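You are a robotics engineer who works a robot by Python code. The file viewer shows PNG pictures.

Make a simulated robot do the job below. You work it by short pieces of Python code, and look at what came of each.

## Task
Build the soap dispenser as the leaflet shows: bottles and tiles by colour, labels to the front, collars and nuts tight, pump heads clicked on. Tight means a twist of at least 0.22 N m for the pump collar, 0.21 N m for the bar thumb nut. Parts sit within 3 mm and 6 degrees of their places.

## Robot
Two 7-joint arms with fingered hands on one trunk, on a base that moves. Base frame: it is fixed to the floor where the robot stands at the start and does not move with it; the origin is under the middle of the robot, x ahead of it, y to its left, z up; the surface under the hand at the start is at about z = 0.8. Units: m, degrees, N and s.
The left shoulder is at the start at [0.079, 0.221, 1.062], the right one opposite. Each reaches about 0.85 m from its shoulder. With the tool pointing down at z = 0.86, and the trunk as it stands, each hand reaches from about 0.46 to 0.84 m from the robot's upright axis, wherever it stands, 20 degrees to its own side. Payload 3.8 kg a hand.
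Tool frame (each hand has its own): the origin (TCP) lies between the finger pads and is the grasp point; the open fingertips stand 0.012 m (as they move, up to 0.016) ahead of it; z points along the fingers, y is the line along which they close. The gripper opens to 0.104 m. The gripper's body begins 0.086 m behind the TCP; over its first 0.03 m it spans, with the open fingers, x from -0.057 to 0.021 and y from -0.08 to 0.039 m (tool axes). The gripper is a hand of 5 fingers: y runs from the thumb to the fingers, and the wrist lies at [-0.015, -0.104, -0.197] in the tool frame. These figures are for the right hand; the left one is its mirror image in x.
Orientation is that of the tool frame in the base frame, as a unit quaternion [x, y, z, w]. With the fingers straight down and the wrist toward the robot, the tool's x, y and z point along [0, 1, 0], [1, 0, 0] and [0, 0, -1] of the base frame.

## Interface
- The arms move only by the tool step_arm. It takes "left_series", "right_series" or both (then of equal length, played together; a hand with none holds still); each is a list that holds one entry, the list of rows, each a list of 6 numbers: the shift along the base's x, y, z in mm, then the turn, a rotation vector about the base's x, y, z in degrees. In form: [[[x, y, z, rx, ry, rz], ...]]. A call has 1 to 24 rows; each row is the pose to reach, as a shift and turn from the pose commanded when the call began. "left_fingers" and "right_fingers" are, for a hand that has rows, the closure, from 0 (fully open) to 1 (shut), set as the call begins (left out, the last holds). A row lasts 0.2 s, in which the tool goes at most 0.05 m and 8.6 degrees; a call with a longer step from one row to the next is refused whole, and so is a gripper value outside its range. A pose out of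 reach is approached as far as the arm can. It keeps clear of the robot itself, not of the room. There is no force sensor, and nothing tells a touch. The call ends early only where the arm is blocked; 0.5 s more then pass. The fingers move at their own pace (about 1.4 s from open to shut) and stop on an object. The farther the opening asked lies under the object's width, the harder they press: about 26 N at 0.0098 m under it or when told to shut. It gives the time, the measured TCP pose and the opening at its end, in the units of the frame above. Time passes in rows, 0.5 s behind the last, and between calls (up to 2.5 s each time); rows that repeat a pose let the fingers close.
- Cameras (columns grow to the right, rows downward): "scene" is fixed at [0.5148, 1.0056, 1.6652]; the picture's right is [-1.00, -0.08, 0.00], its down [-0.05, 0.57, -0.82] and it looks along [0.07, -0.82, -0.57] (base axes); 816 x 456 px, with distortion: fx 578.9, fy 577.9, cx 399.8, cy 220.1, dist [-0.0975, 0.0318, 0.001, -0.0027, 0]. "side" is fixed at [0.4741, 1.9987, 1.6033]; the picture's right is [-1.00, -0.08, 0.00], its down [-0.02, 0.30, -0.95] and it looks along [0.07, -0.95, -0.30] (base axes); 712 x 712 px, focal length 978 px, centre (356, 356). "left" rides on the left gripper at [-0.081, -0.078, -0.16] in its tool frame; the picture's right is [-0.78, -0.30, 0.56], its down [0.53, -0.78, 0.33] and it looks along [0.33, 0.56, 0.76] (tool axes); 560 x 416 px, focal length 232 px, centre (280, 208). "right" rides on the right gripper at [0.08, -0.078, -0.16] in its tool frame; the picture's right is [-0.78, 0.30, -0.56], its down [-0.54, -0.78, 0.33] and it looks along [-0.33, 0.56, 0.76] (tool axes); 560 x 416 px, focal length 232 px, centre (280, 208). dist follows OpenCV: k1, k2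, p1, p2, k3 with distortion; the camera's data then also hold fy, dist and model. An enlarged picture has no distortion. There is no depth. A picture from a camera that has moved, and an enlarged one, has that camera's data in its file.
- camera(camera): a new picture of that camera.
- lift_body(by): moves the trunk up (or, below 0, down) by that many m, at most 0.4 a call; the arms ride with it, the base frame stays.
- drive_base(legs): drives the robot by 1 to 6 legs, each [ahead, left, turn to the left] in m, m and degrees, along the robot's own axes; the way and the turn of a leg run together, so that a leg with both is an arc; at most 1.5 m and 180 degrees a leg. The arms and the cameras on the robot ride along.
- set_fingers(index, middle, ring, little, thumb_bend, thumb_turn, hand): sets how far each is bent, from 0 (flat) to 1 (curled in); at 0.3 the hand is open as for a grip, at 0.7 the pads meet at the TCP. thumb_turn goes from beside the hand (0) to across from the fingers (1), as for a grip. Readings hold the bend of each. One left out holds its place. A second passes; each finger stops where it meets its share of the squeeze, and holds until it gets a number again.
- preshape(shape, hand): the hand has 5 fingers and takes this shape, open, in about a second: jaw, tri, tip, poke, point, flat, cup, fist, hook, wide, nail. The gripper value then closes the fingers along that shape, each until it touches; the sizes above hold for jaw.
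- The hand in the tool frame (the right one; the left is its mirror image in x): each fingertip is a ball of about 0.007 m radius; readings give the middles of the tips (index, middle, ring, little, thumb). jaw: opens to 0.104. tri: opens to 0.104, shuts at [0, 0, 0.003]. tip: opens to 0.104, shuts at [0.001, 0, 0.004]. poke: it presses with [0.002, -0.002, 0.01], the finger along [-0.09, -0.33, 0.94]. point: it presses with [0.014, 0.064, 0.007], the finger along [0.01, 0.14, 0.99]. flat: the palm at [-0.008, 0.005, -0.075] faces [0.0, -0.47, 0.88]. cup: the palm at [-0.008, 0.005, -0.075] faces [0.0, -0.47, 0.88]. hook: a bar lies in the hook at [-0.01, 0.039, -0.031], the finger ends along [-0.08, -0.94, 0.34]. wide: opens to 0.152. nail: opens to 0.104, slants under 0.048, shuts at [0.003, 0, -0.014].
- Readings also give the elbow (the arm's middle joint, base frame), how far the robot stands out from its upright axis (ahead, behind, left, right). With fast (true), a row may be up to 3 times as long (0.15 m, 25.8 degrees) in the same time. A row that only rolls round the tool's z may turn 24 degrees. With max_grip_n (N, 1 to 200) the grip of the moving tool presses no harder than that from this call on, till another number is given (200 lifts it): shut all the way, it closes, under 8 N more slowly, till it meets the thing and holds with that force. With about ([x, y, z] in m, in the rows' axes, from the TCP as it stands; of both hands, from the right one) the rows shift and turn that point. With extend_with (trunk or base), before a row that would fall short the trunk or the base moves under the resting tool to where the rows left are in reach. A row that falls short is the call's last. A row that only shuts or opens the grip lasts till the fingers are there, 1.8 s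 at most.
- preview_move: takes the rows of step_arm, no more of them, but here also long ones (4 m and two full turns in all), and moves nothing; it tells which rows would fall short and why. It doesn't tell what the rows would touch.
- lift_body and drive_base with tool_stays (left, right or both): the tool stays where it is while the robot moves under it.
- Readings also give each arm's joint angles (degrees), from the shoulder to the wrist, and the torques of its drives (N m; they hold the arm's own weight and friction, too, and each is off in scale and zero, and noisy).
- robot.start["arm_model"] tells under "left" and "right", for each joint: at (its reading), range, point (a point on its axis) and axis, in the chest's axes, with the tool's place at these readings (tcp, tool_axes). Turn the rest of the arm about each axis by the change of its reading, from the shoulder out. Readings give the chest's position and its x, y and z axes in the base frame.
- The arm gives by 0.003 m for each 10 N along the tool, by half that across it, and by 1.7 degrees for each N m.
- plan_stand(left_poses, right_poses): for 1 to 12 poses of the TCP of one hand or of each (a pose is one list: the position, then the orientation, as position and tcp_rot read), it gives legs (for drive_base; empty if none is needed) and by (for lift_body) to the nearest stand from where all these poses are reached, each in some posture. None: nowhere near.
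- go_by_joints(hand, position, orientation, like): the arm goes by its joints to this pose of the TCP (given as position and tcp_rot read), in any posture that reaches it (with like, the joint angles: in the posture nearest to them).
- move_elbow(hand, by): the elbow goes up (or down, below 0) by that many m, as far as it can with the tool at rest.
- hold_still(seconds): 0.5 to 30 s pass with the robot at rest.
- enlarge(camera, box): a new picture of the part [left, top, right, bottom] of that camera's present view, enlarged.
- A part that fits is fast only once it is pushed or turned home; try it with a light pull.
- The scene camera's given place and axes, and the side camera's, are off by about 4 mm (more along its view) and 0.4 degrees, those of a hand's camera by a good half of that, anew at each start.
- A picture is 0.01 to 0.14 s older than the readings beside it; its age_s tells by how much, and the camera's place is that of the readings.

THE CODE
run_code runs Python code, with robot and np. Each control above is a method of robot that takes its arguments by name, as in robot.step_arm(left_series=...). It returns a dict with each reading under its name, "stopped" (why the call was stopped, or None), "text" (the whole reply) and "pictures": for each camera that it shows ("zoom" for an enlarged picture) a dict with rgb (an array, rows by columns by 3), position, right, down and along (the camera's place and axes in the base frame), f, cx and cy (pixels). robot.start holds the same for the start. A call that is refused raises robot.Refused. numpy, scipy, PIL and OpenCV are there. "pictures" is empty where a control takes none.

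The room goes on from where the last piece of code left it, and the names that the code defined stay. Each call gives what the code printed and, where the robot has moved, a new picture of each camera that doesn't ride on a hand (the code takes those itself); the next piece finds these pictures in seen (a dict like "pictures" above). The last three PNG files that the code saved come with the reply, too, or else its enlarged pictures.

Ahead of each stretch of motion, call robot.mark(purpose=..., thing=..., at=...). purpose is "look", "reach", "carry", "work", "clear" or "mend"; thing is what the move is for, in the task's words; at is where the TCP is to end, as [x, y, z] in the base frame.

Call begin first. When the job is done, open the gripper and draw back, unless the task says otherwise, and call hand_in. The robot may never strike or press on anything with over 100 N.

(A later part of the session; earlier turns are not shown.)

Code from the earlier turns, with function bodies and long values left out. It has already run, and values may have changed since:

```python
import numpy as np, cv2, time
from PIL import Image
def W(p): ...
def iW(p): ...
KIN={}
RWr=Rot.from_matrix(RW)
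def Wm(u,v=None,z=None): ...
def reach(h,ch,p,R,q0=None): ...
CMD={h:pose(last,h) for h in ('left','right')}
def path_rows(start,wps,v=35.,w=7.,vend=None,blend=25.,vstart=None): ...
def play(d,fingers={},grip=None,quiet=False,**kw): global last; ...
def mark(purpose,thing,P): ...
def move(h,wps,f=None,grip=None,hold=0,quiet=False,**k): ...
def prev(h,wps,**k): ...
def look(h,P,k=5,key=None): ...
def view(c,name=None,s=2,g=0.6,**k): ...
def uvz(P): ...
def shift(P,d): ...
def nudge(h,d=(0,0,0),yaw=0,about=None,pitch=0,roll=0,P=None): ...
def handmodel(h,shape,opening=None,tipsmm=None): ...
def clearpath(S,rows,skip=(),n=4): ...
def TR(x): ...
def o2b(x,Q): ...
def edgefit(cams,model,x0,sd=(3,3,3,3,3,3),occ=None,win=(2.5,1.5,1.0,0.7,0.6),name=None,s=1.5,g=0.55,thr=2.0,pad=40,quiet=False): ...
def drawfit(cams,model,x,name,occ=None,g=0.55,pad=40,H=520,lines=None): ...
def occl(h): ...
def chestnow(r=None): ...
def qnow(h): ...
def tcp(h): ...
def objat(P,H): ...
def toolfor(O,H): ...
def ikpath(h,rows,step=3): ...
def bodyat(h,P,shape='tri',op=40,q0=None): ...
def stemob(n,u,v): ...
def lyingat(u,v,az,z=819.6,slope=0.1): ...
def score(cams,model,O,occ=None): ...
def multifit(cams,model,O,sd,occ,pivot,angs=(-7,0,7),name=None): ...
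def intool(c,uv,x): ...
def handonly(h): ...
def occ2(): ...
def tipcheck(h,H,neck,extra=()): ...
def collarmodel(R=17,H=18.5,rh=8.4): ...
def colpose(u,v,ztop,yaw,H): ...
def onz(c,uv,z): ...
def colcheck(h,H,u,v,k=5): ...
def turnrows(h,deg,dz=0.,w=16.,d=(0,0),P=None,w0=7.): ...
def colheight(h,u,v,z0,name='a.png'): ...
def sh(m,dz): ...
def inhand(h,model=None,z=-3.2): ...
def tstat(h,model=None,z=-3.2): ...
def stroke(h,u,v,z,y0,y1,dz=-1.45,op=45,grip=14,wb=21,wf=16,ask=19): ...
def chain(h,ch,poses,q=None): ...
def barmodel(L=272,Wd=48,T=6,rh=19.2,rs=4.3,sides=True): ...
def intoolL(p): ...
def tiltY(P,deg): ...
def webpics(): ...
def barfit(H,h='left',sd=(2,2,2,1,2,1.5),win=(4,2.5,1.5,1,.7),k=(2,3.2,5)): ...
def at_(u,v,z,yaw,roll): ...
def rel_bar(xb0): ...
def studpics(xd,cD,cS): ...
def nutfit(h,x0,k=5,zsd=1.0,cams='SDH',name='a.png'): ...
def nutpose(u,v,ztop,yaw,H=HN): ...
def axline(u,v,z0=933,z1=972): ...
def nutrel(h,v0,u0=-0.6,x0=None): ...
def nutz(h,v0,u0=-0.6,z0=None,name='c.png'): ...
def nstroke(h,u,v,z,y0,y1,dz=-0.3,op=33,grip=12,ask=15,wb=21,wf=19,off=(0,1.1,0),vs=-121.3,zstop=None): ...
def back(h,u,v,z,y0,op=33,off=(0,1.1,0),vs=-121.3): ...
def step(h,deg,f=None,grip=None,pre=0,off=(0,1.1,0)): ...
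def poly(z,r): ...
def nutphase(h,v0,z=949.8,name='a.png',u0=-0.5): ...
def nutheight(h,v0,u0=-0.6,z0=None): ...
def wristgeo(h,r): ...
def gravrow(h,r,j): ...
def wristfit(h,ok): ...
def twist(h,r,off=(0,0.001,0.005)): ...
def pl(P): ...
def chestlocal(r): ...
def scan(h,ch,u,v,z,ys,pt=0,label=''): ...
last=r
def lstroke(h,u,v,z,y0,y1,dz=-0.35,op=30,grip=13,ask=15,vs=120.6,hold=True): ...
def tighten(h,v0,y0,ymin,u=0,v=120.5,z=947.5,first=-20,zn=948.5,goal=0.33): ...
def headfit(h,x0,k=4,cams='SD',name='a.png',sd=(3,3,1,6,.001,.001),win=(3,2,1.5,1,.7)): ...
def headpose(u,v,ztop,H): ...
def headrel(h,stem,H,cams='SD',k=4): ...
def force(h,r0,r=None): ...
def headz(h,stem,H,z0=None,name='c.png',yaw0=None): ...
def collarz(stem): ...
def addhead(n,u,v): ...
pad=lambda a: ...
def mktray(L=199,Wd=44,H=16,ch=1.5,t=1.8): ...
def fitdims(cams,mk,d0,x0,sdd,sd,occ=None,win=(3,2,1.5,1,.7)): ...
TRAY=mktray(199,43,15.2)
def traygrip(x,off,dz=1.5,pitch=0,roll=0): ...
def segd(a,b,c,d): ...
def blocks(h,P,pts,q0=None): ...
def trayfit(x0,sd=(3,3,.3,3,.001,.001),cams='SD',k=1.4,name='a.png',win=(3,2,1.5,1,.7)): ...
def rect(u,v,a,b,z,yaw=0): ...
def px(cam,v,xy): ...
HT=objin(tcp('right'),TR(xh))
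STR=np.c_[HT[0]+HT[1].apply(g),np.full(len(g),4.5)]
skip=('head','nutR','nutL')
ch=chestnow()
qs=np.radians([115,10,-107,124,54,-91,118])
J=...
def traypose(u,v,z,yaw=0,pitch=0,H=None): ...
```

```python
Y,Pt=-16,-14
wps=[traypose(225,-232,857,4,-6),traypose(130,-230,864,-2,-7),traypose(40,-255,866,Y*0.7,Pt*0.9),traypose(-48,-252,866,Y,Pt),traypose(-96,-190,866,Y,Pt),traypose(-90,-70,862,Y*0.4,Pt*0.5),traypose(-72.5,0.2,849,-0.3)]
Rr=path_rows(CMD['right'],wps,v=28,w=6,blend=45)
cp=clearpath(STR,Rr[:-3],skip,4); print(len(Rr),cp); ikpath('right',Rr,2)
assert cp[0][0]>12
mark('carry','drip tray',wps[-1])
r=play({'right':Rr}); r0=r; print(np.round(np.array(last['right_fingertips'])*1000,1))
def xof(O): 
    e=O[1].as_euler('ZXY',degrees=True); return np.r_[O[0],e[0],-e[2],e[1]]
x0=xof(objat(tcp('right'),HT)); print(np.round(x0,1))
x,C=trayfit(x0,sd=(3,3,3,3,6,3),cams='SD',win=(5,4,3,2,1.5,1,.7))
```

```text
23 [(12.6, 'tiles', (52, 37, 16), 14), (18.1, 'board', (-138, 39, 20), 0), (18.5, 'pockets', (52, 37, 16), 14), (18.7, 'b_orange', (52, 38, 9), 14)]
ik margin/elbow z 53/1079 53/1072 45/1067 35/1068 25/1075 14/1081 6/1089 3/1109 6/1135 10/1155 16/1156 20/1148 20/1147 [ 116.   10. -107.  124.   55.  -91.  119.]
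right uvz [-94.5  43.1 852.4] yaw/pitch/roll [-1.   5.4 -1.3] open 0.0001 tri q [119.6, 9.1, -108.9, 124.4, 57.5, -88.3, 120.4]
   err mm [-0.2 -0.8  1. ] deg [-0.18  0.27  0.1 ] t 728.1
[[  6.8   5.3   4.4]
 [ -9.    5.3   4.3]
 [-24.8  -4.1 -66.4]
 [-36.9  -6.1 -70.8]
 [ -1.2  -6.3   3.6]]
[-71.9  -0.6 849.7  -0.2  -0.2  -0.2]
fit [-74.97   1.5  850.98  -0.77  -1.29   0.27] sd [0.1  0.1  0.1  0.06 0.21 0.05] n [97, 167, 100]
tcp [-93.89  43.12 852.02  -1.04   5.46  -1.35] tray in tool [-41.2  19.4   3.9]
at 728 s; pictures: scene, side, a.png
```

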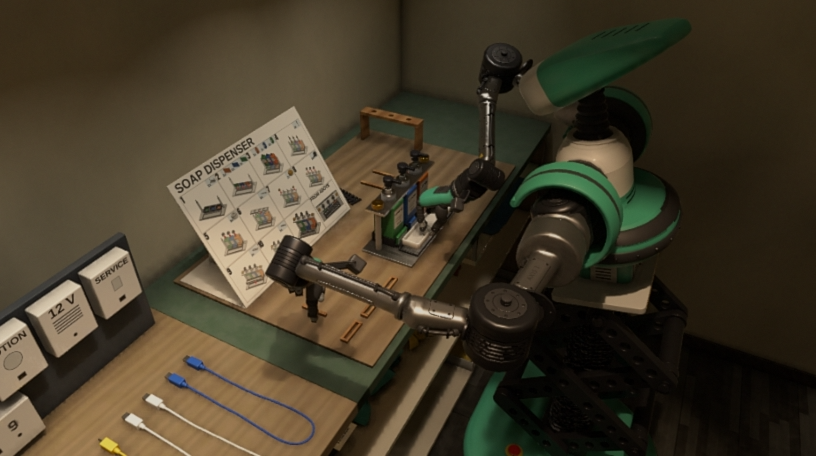

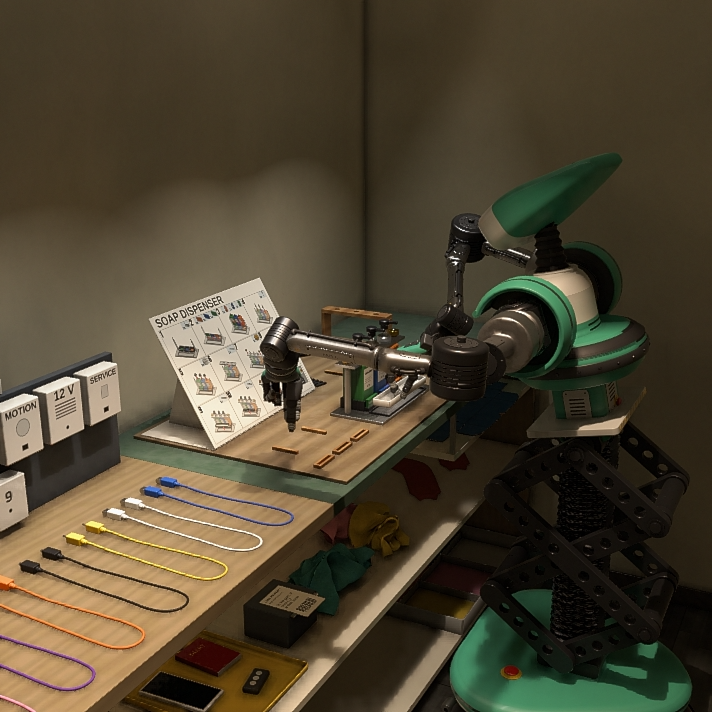

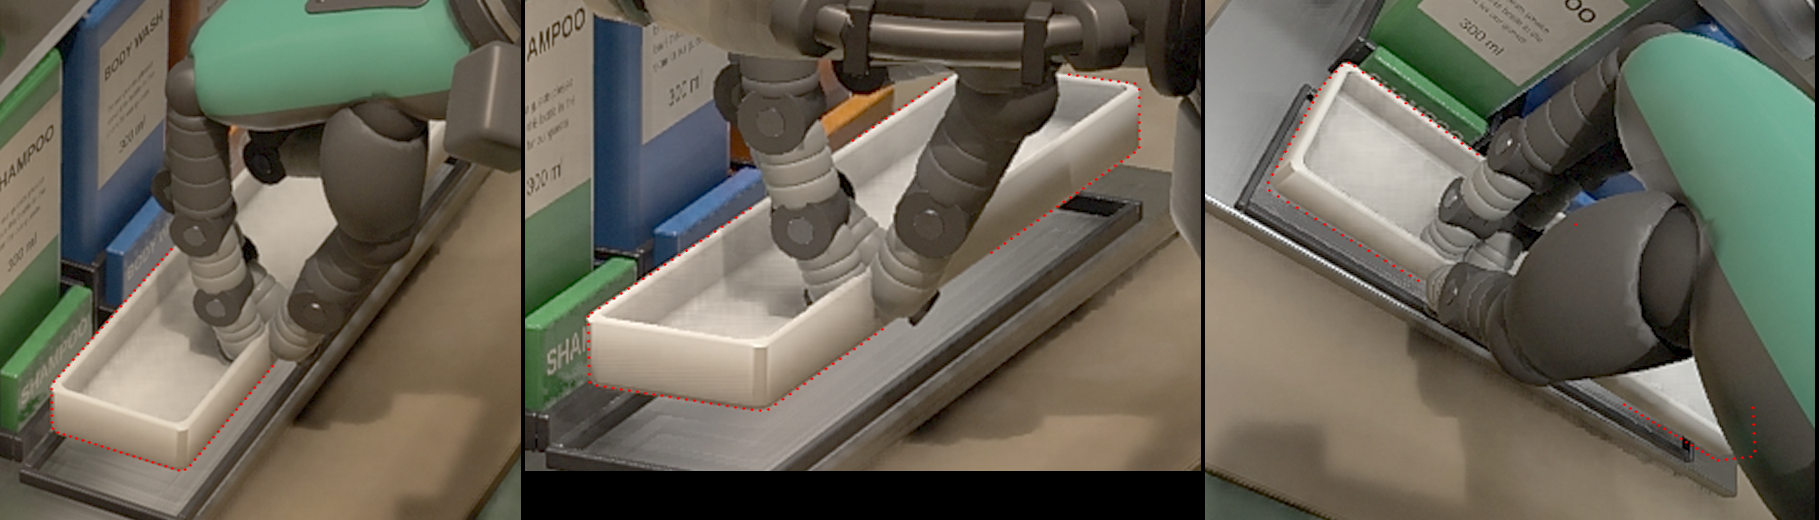

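```python
def seatlines(z=820.1):
    return [rect(-70.6,0.2,46.6,201.3,z,-0.3),rect(-70.6,0.2,52,206.5,z,-0.3)]
def trayfix(x0,name='a.png'):
    oc=occl('right'); C=[look('scene',Wm(*x0[:3]),6),look('side',Wm(*x0[:3]),8)]
    x=edgefit(C,TRAY,x0,(3,3,3,3,6,3),oc,name=None,win=(3,2,1.5,1,.7,.5)); drawfit(C,TRAY,x,name,oc,0.5,30,720,seatlines())
    print('bottom corners',np.round(iW(o2b(x,np.array([[21.5,99.5,-15.2],[-21.5,99.5,-15.2],[21.5,-99.5,-15.2],[-21.5,-99.5,-15.2]])))*1000,1).tolist()); return x
xf=trayfix(x)
cR=look('right',Wm(-70,30,830),1.6); oc=occl('right')
xr=edgefit([cR],TRAY,x0,(3,3,3,3,3,3),oc,win=(4,3,2,1.5,1,.7)); drawfit([cR],TRAY,xr,'b.png',oc,0.5,60,1000,seatlines())
```

```text
fit [-75.27   2.5  851.22  -0.82  -1.64   0.31] sd [0.09 0.21 0.09 0.04 0.13 0.03] n [117, 228]
bottom corners [[-52.8, 101.8, 835.9], [-95.8, 102.4, 837.2], [-55.6, -97.2, 834.9], [-98.6, -96.6, 836.1]]
fit [-71.04   1.05 848.71   1.3    2.82  -0.12] sd [0.31 0.14 0.56 0.26 1.4  0.46] n [109]
at 728 s; pictures: a.png, b.png
```

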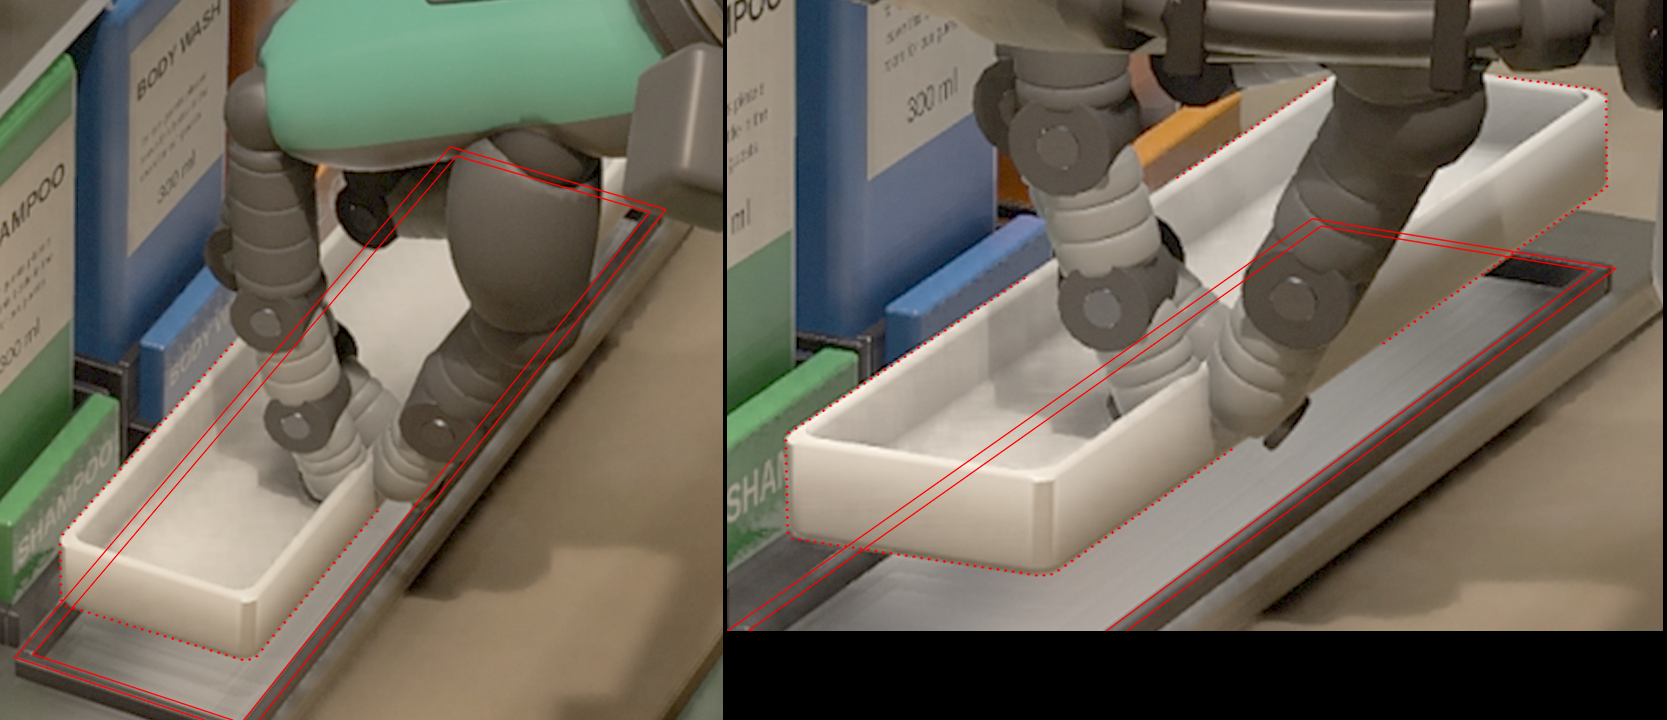

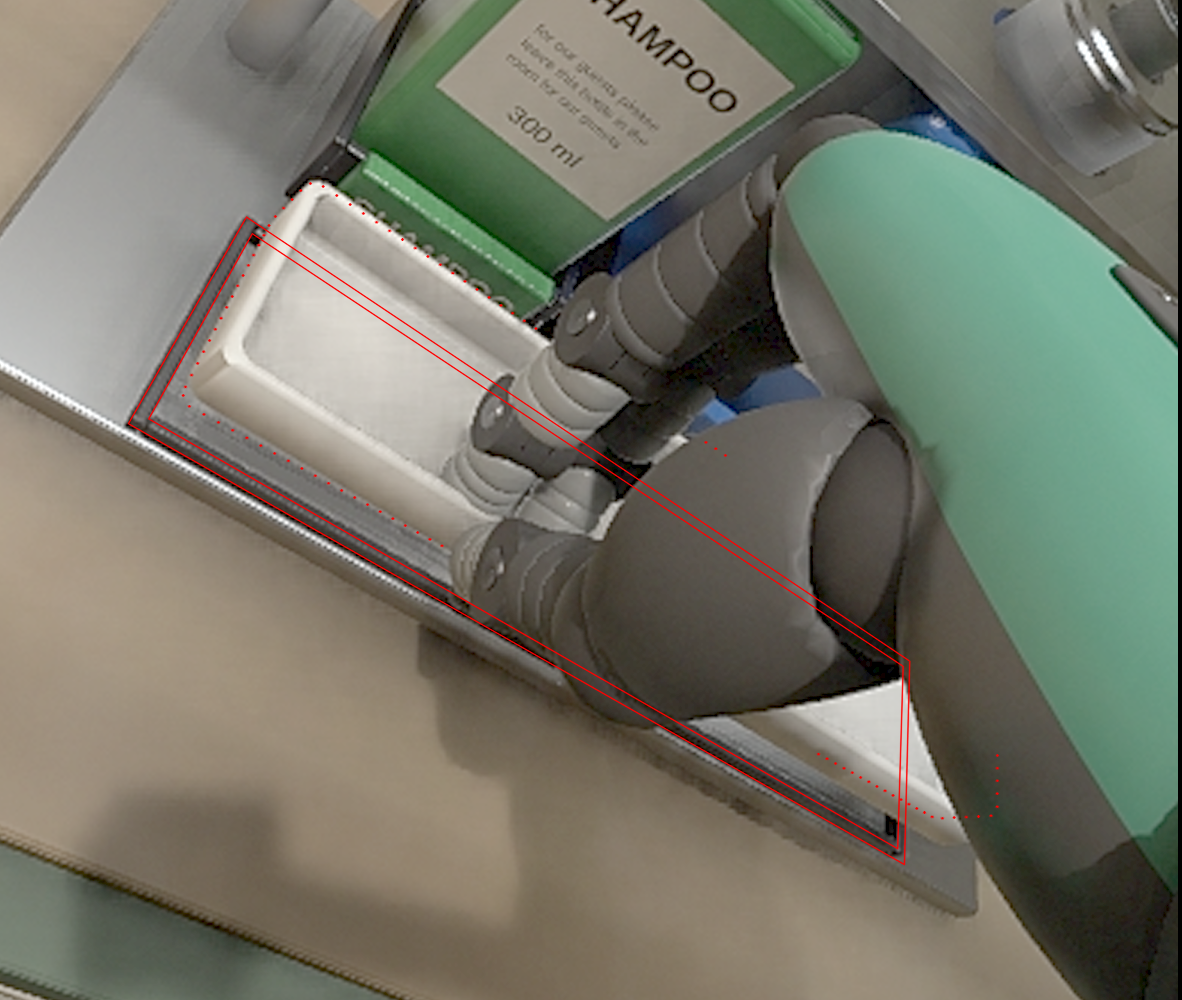

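```python
drawfit([cR],TRAY,xf,'c.png',oc,0.5,60,800,seatlines())
def goobj(h,xnow,xgoal):
    """commanded pose that takes the held thing from xnow to xgoal"""
    A,B=TR(xnow),TR(xgoal); dR=RWr*B[1]*A[1].inv()*RWr.inv(); p,R=CMD[h]; a=W(A[0]/1000); b=W(B[0]/1000)
    return (b+dR.apply(p-a),dR*R)
P=goobj('right',xf,np.array([-70.6,0.2,838.3,-0.3,0,0])); print(uvz(P)); mark('carry','drip tray',P)
r=move('right',[P],v=5); r0=r
xf=trayfix(np.array([-70.6,0.2,838.8,-0.3,0,0]))
cR=look('right',Wm(-70,30,830),1.6); oc=occl('right'); drawfit([cR],TRAY,xf,'b.png',oc,0.5,60,1000,seatlines())
```

```text
[-90.07  41.46 837.68  -0.68   7.33  -1.46]
right uvz [-91.   40.6 837.5] yaw/pitch/roll [-0.6  7.1 -1.7] open 0.0001 tri q [118.6, 8.2, -111.4, 124.4, 53.9, -88.2, 121.8]
   err mm [-0.9 -0.9 -0.2] deg [-0.21  0.19  0.06] t 729.6
fit [-70.66  -2.05 837.36   0.16  -0.21  -0.17] sd [0.1  0.2  0.1  0.04 0.15 0.04] n [118, 215]
bottom corners [[-49.5, 97.5, 821.8], [-92.5, 97.3, 821.9], [-48.9, -101.5, 822.4], [-91.9, -101.7, 822.5]]
at 730 s; pictures: scene, side, c.png, a.png, b.png
```

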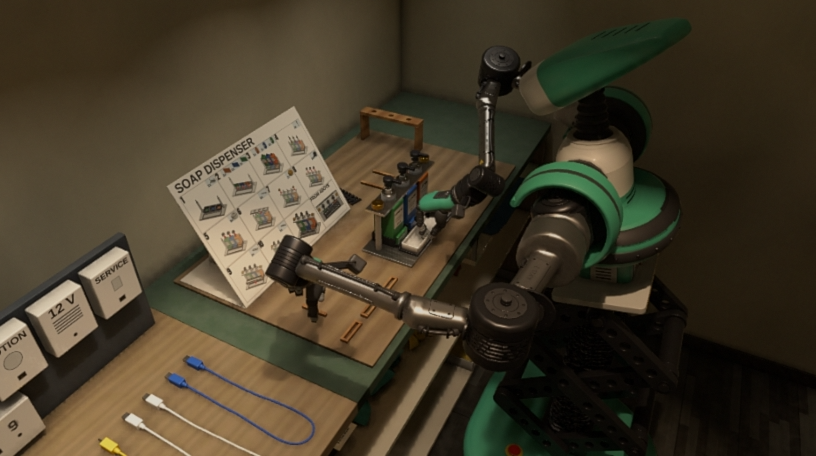

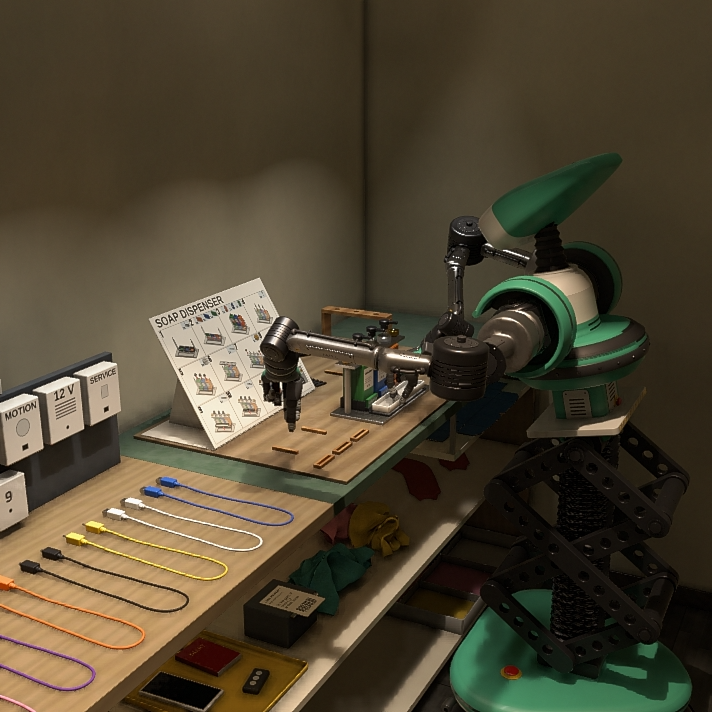

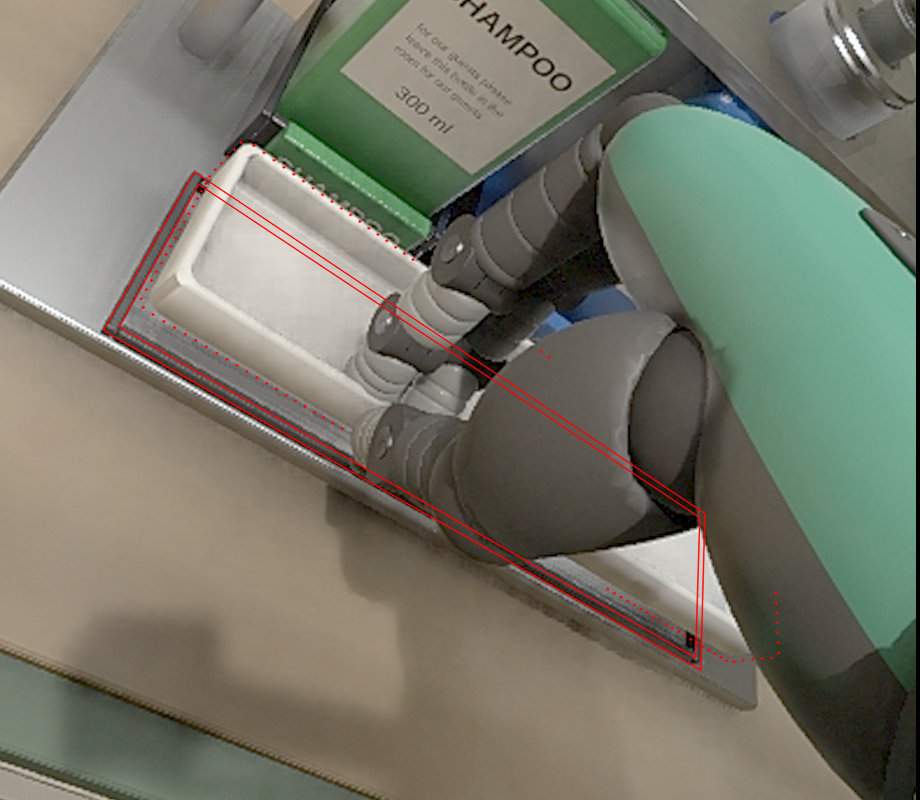

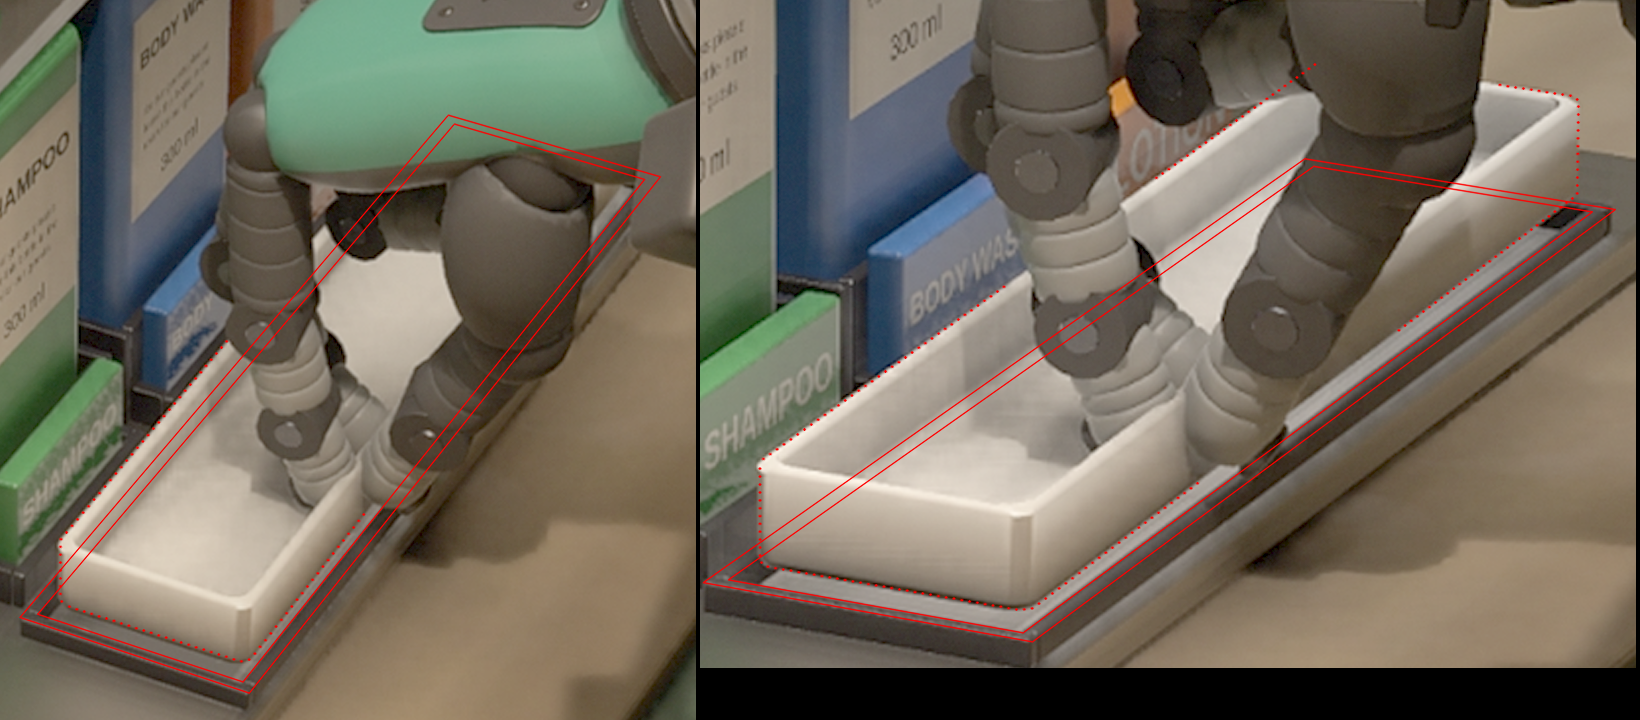

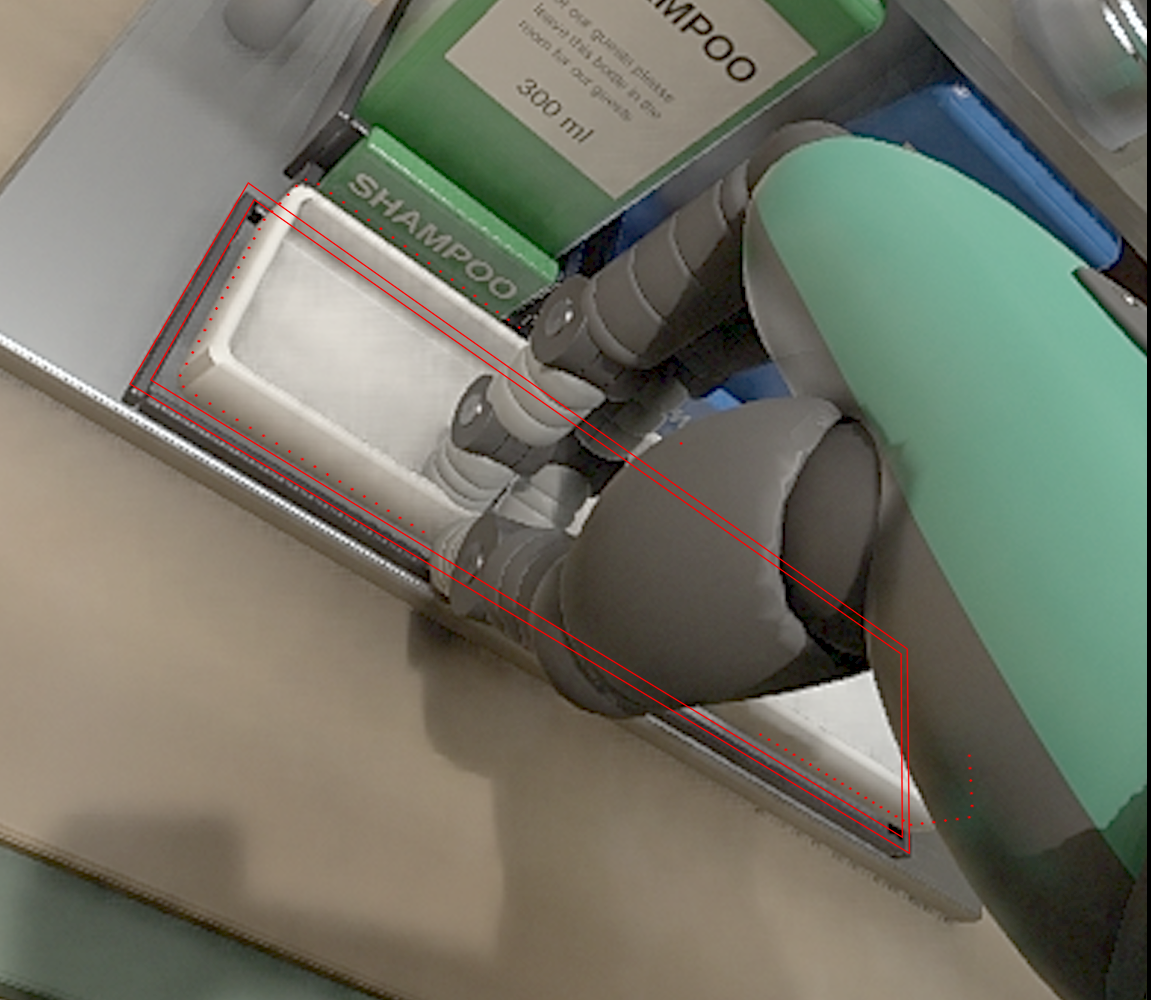

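```python
P1=goobj('right',xf,np.array([-70.6,0.7,837.0,-0.3,0,0])); P=shift(P1,(0,0,-6.8)); mark('carry','drip tray',P)
r=play({'right':[P1]+path_rows(P1,[P],v=1.8)}); print(force('right',r0))
xf=trayfix(np.array([-70.6,0.2,831.6,-0.3,0,0]))
cR=look('right',Wm(-70,30,830),1.6); oc=occl('right'); drawfit([cR],TRAY,xf,'b.png',oc,0.5,60,1000)
```

```text
right uvz [-89.2  44.4 834.3] yaw/pitch/roll [-1.1  7.9 -1.3] open 0.0001 tri q [117.8, 7.2, -111.7, 123.5, 53.0, -88.8, 123.0]
   err mm [ 0.5 -0.   3.7] deg [-0.04 -0.37  0.05] t 731.2
[ 0.5  2.6 -9.2]
fit [-70.22   1.56 833.66  -0.16  -0.21   1.46] sd [0.09 0.17 0.09 0.04 0.13 0.03] n [116, 212]
bottom corners [[-48.5, 101.4, 820.9], [-91.5, 101.5, 821.1], [-49.1, -97.6, 815.9], [-92.1, -97.5, 816.0]]
at 731 s; pictures: scene, side, a.png, b.png
```

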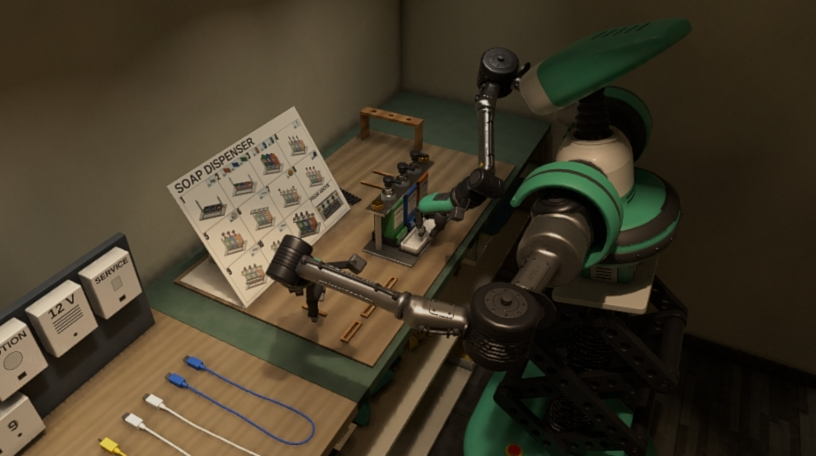

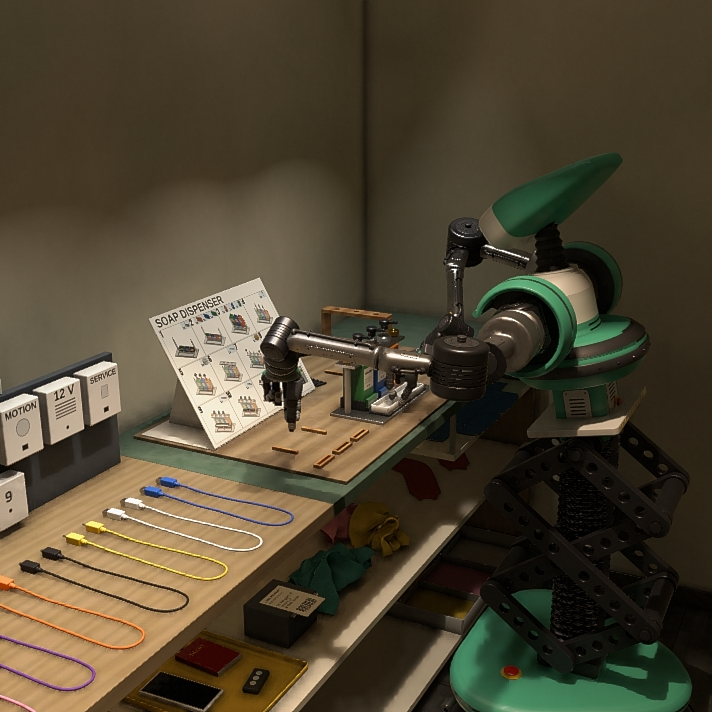

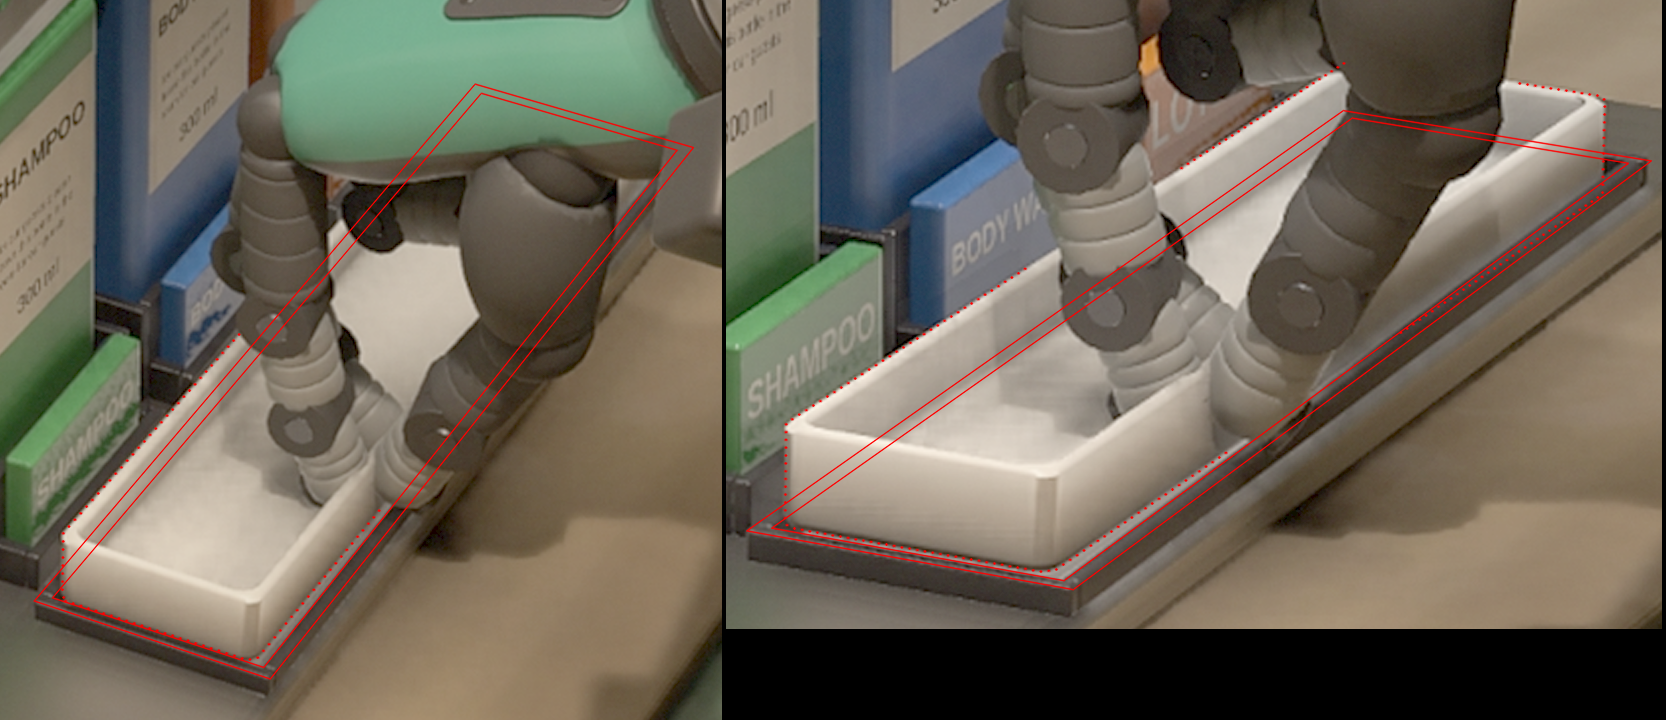

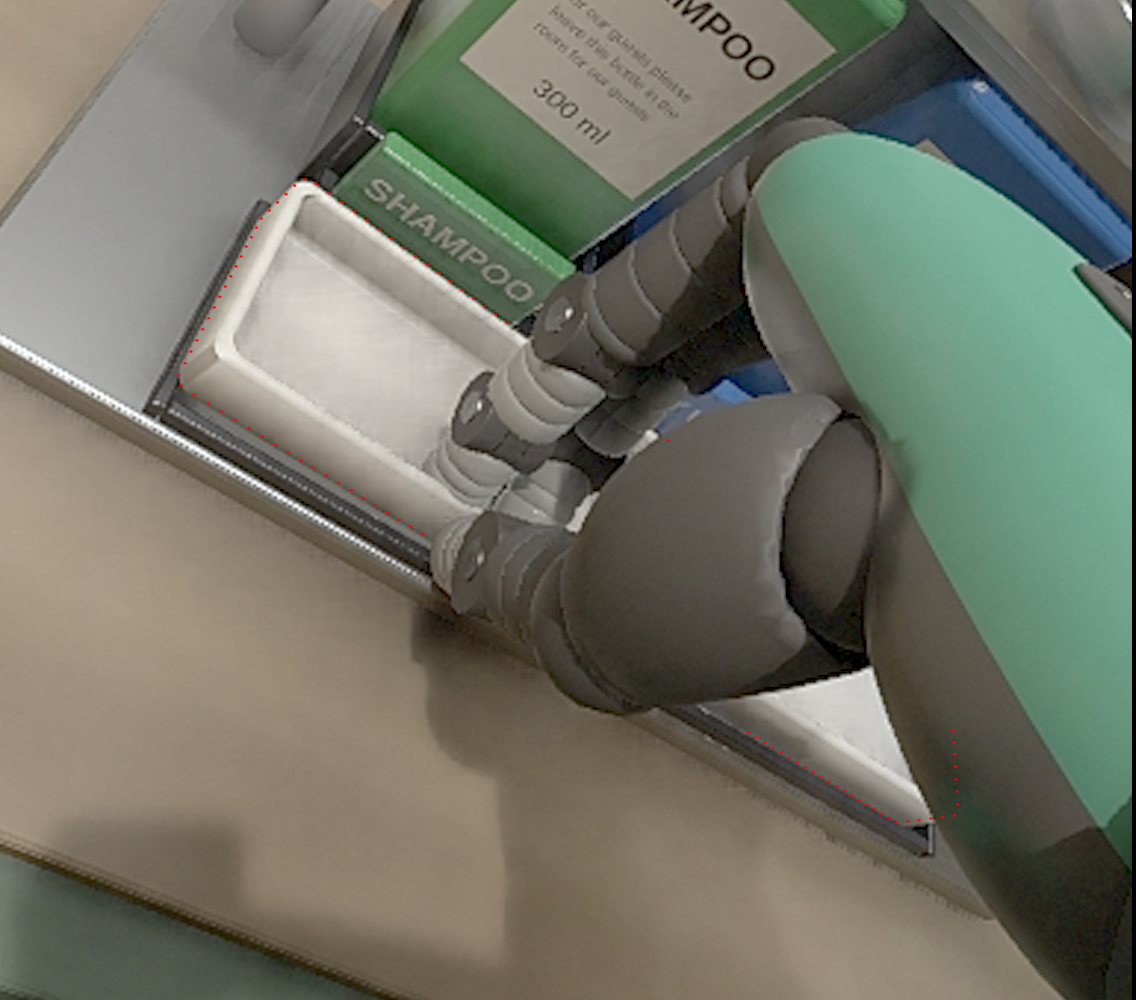

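```python
P1=nudge('right',(0,-1.2,1.6)); P=nudge('right',(-0.2,-2.8,0.8)); mark('carry','drip tray',P)
r=play({'right':[P1,P]}); print(force('right',r0))
xf=trayfix(np.array([-70.4,0.0,832,-0.3,0,0.5]))
cR=look('right',Wm(-70,30,830),1.6); oc=occl('right'); drawfit([cR],TRAY,xf,'b.png',oc,0.5,60,1000)
```

```text
right uvz [-91.6  42.  834.7] yaw/pitch/roll [-0.8  7.8 -1.3] open 0.0001 tri q [119.0, 7.5, -111.9, 124.3, 53.7, -88.3, 123.3]
   err mm [-1.7  0.5  3.3] deg [ 0.01 -0.27  0.3 ] t 732.1
[-0.5 -1.7 -3.1]
fit [-72.37   4.07 835.1    0.06   0.03   1.48] sd [0.11 0.2  0.1  0.04 0.15 0.04] n [115, 217]
bottom corners [[-51.0, 104.0, 822.5], [-94.0, 103.9, 822.5], [-50.8, -95.0, 817.3], [-93.8, -95.0, 817.3]]
at 732 s; pictures: scene, side, a.png, b.png
```

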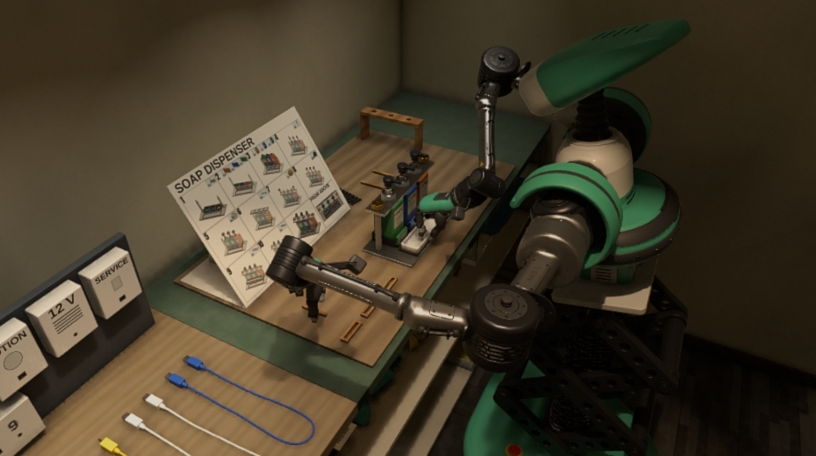

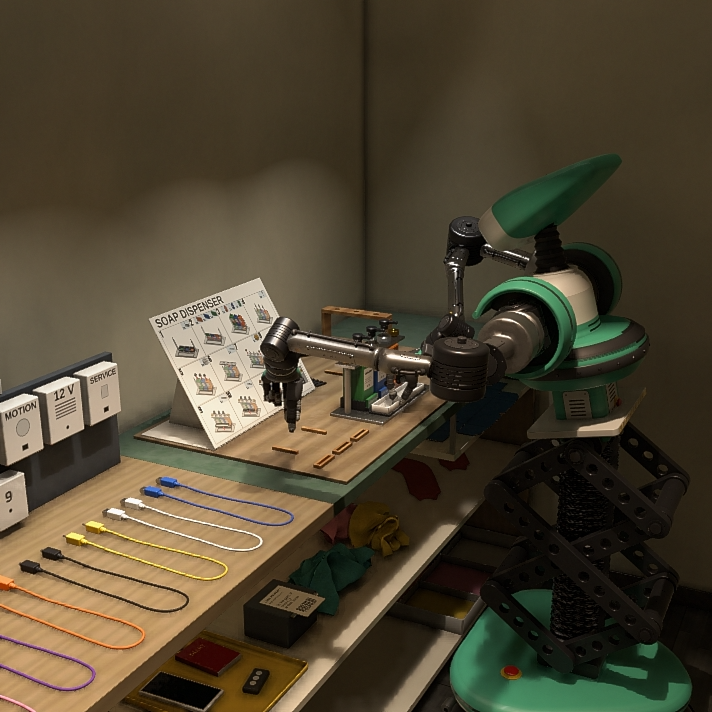

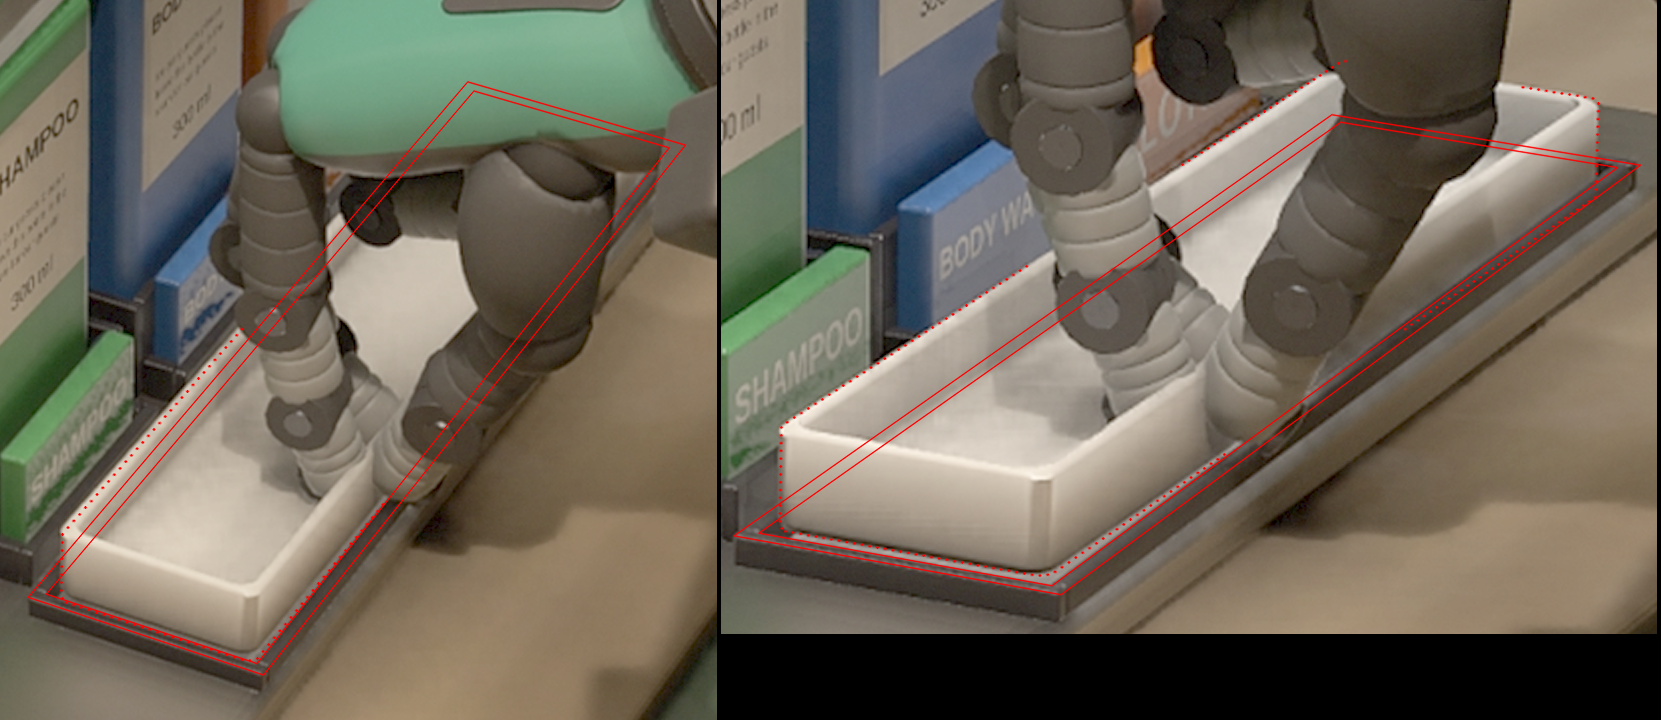

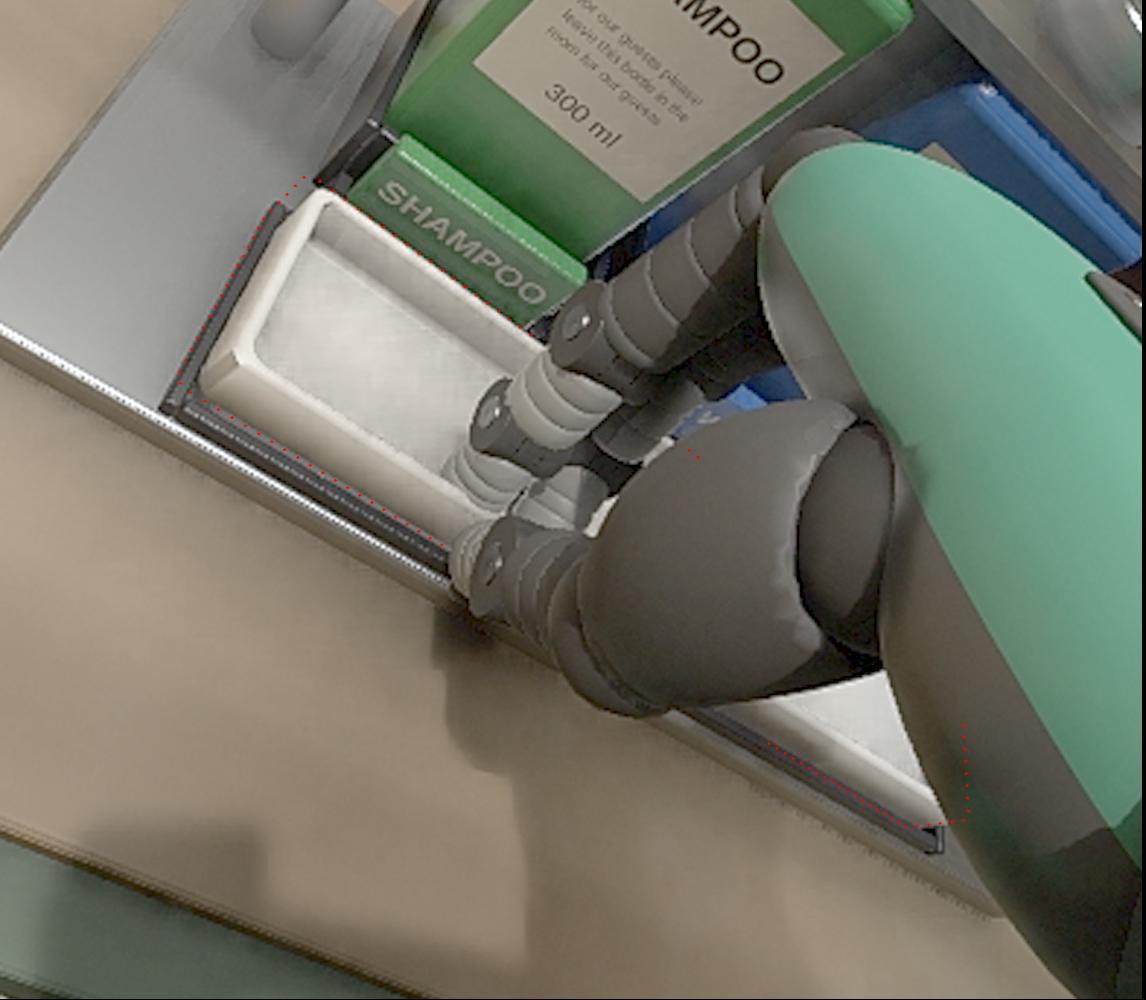

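```python
oc=occl('right'); C=[look('scene',Wm(-70,40,825),8),look('side',Wm(-70,0,825),8),look('right',Wm(-75,75,825),3)]
x=edgefit(C,TRAY,np.array([-70.6,-0.8,833.5,-0.1,0,1.4]),(1,1,1,1,2,1),oc,name='a.png',win=(1,.7,.5),pad=20)
print('bottom corners',np.round(iW(o2b(x,np.array([[21.5,99.5,-15.2],[-21.5,99.5,-15.2],[21.5,-99.5,-15.2],[-21.5,-99.5,-15.2]])))*1000,1).tolist())
cD=look('side',Wm(-90,60,822),16); cL=look('left',Wm(-80,50,825),6)
Image.fromarray(np.hstack([cv2.resize(view(c,None,s=1,g=0.45,step=0),(int(c.img.shape[1]*800/c.img.shape[0]),800),interpolation=cv2.INTER_CUBIC) for c in (cD,cL)])).save('b.png')
view(C[2],'c.png',s=2.2,g=0.5)
```

```text
fit [-70.43  -1.14 833.03   0.23   0.4    1.35] sd [0.07 0.06 0.06 0.04 0.14 0.03] n [135, 217, 137]
bottom corners [[-49.2, 98.8, 820.3], [-92.2, 98.6, 820.0], [-48.4, -100.2, 815.6], [-91.4, -100.3, 815.3]]
at 732 s; pictures: a.png, b.png, c.png
```

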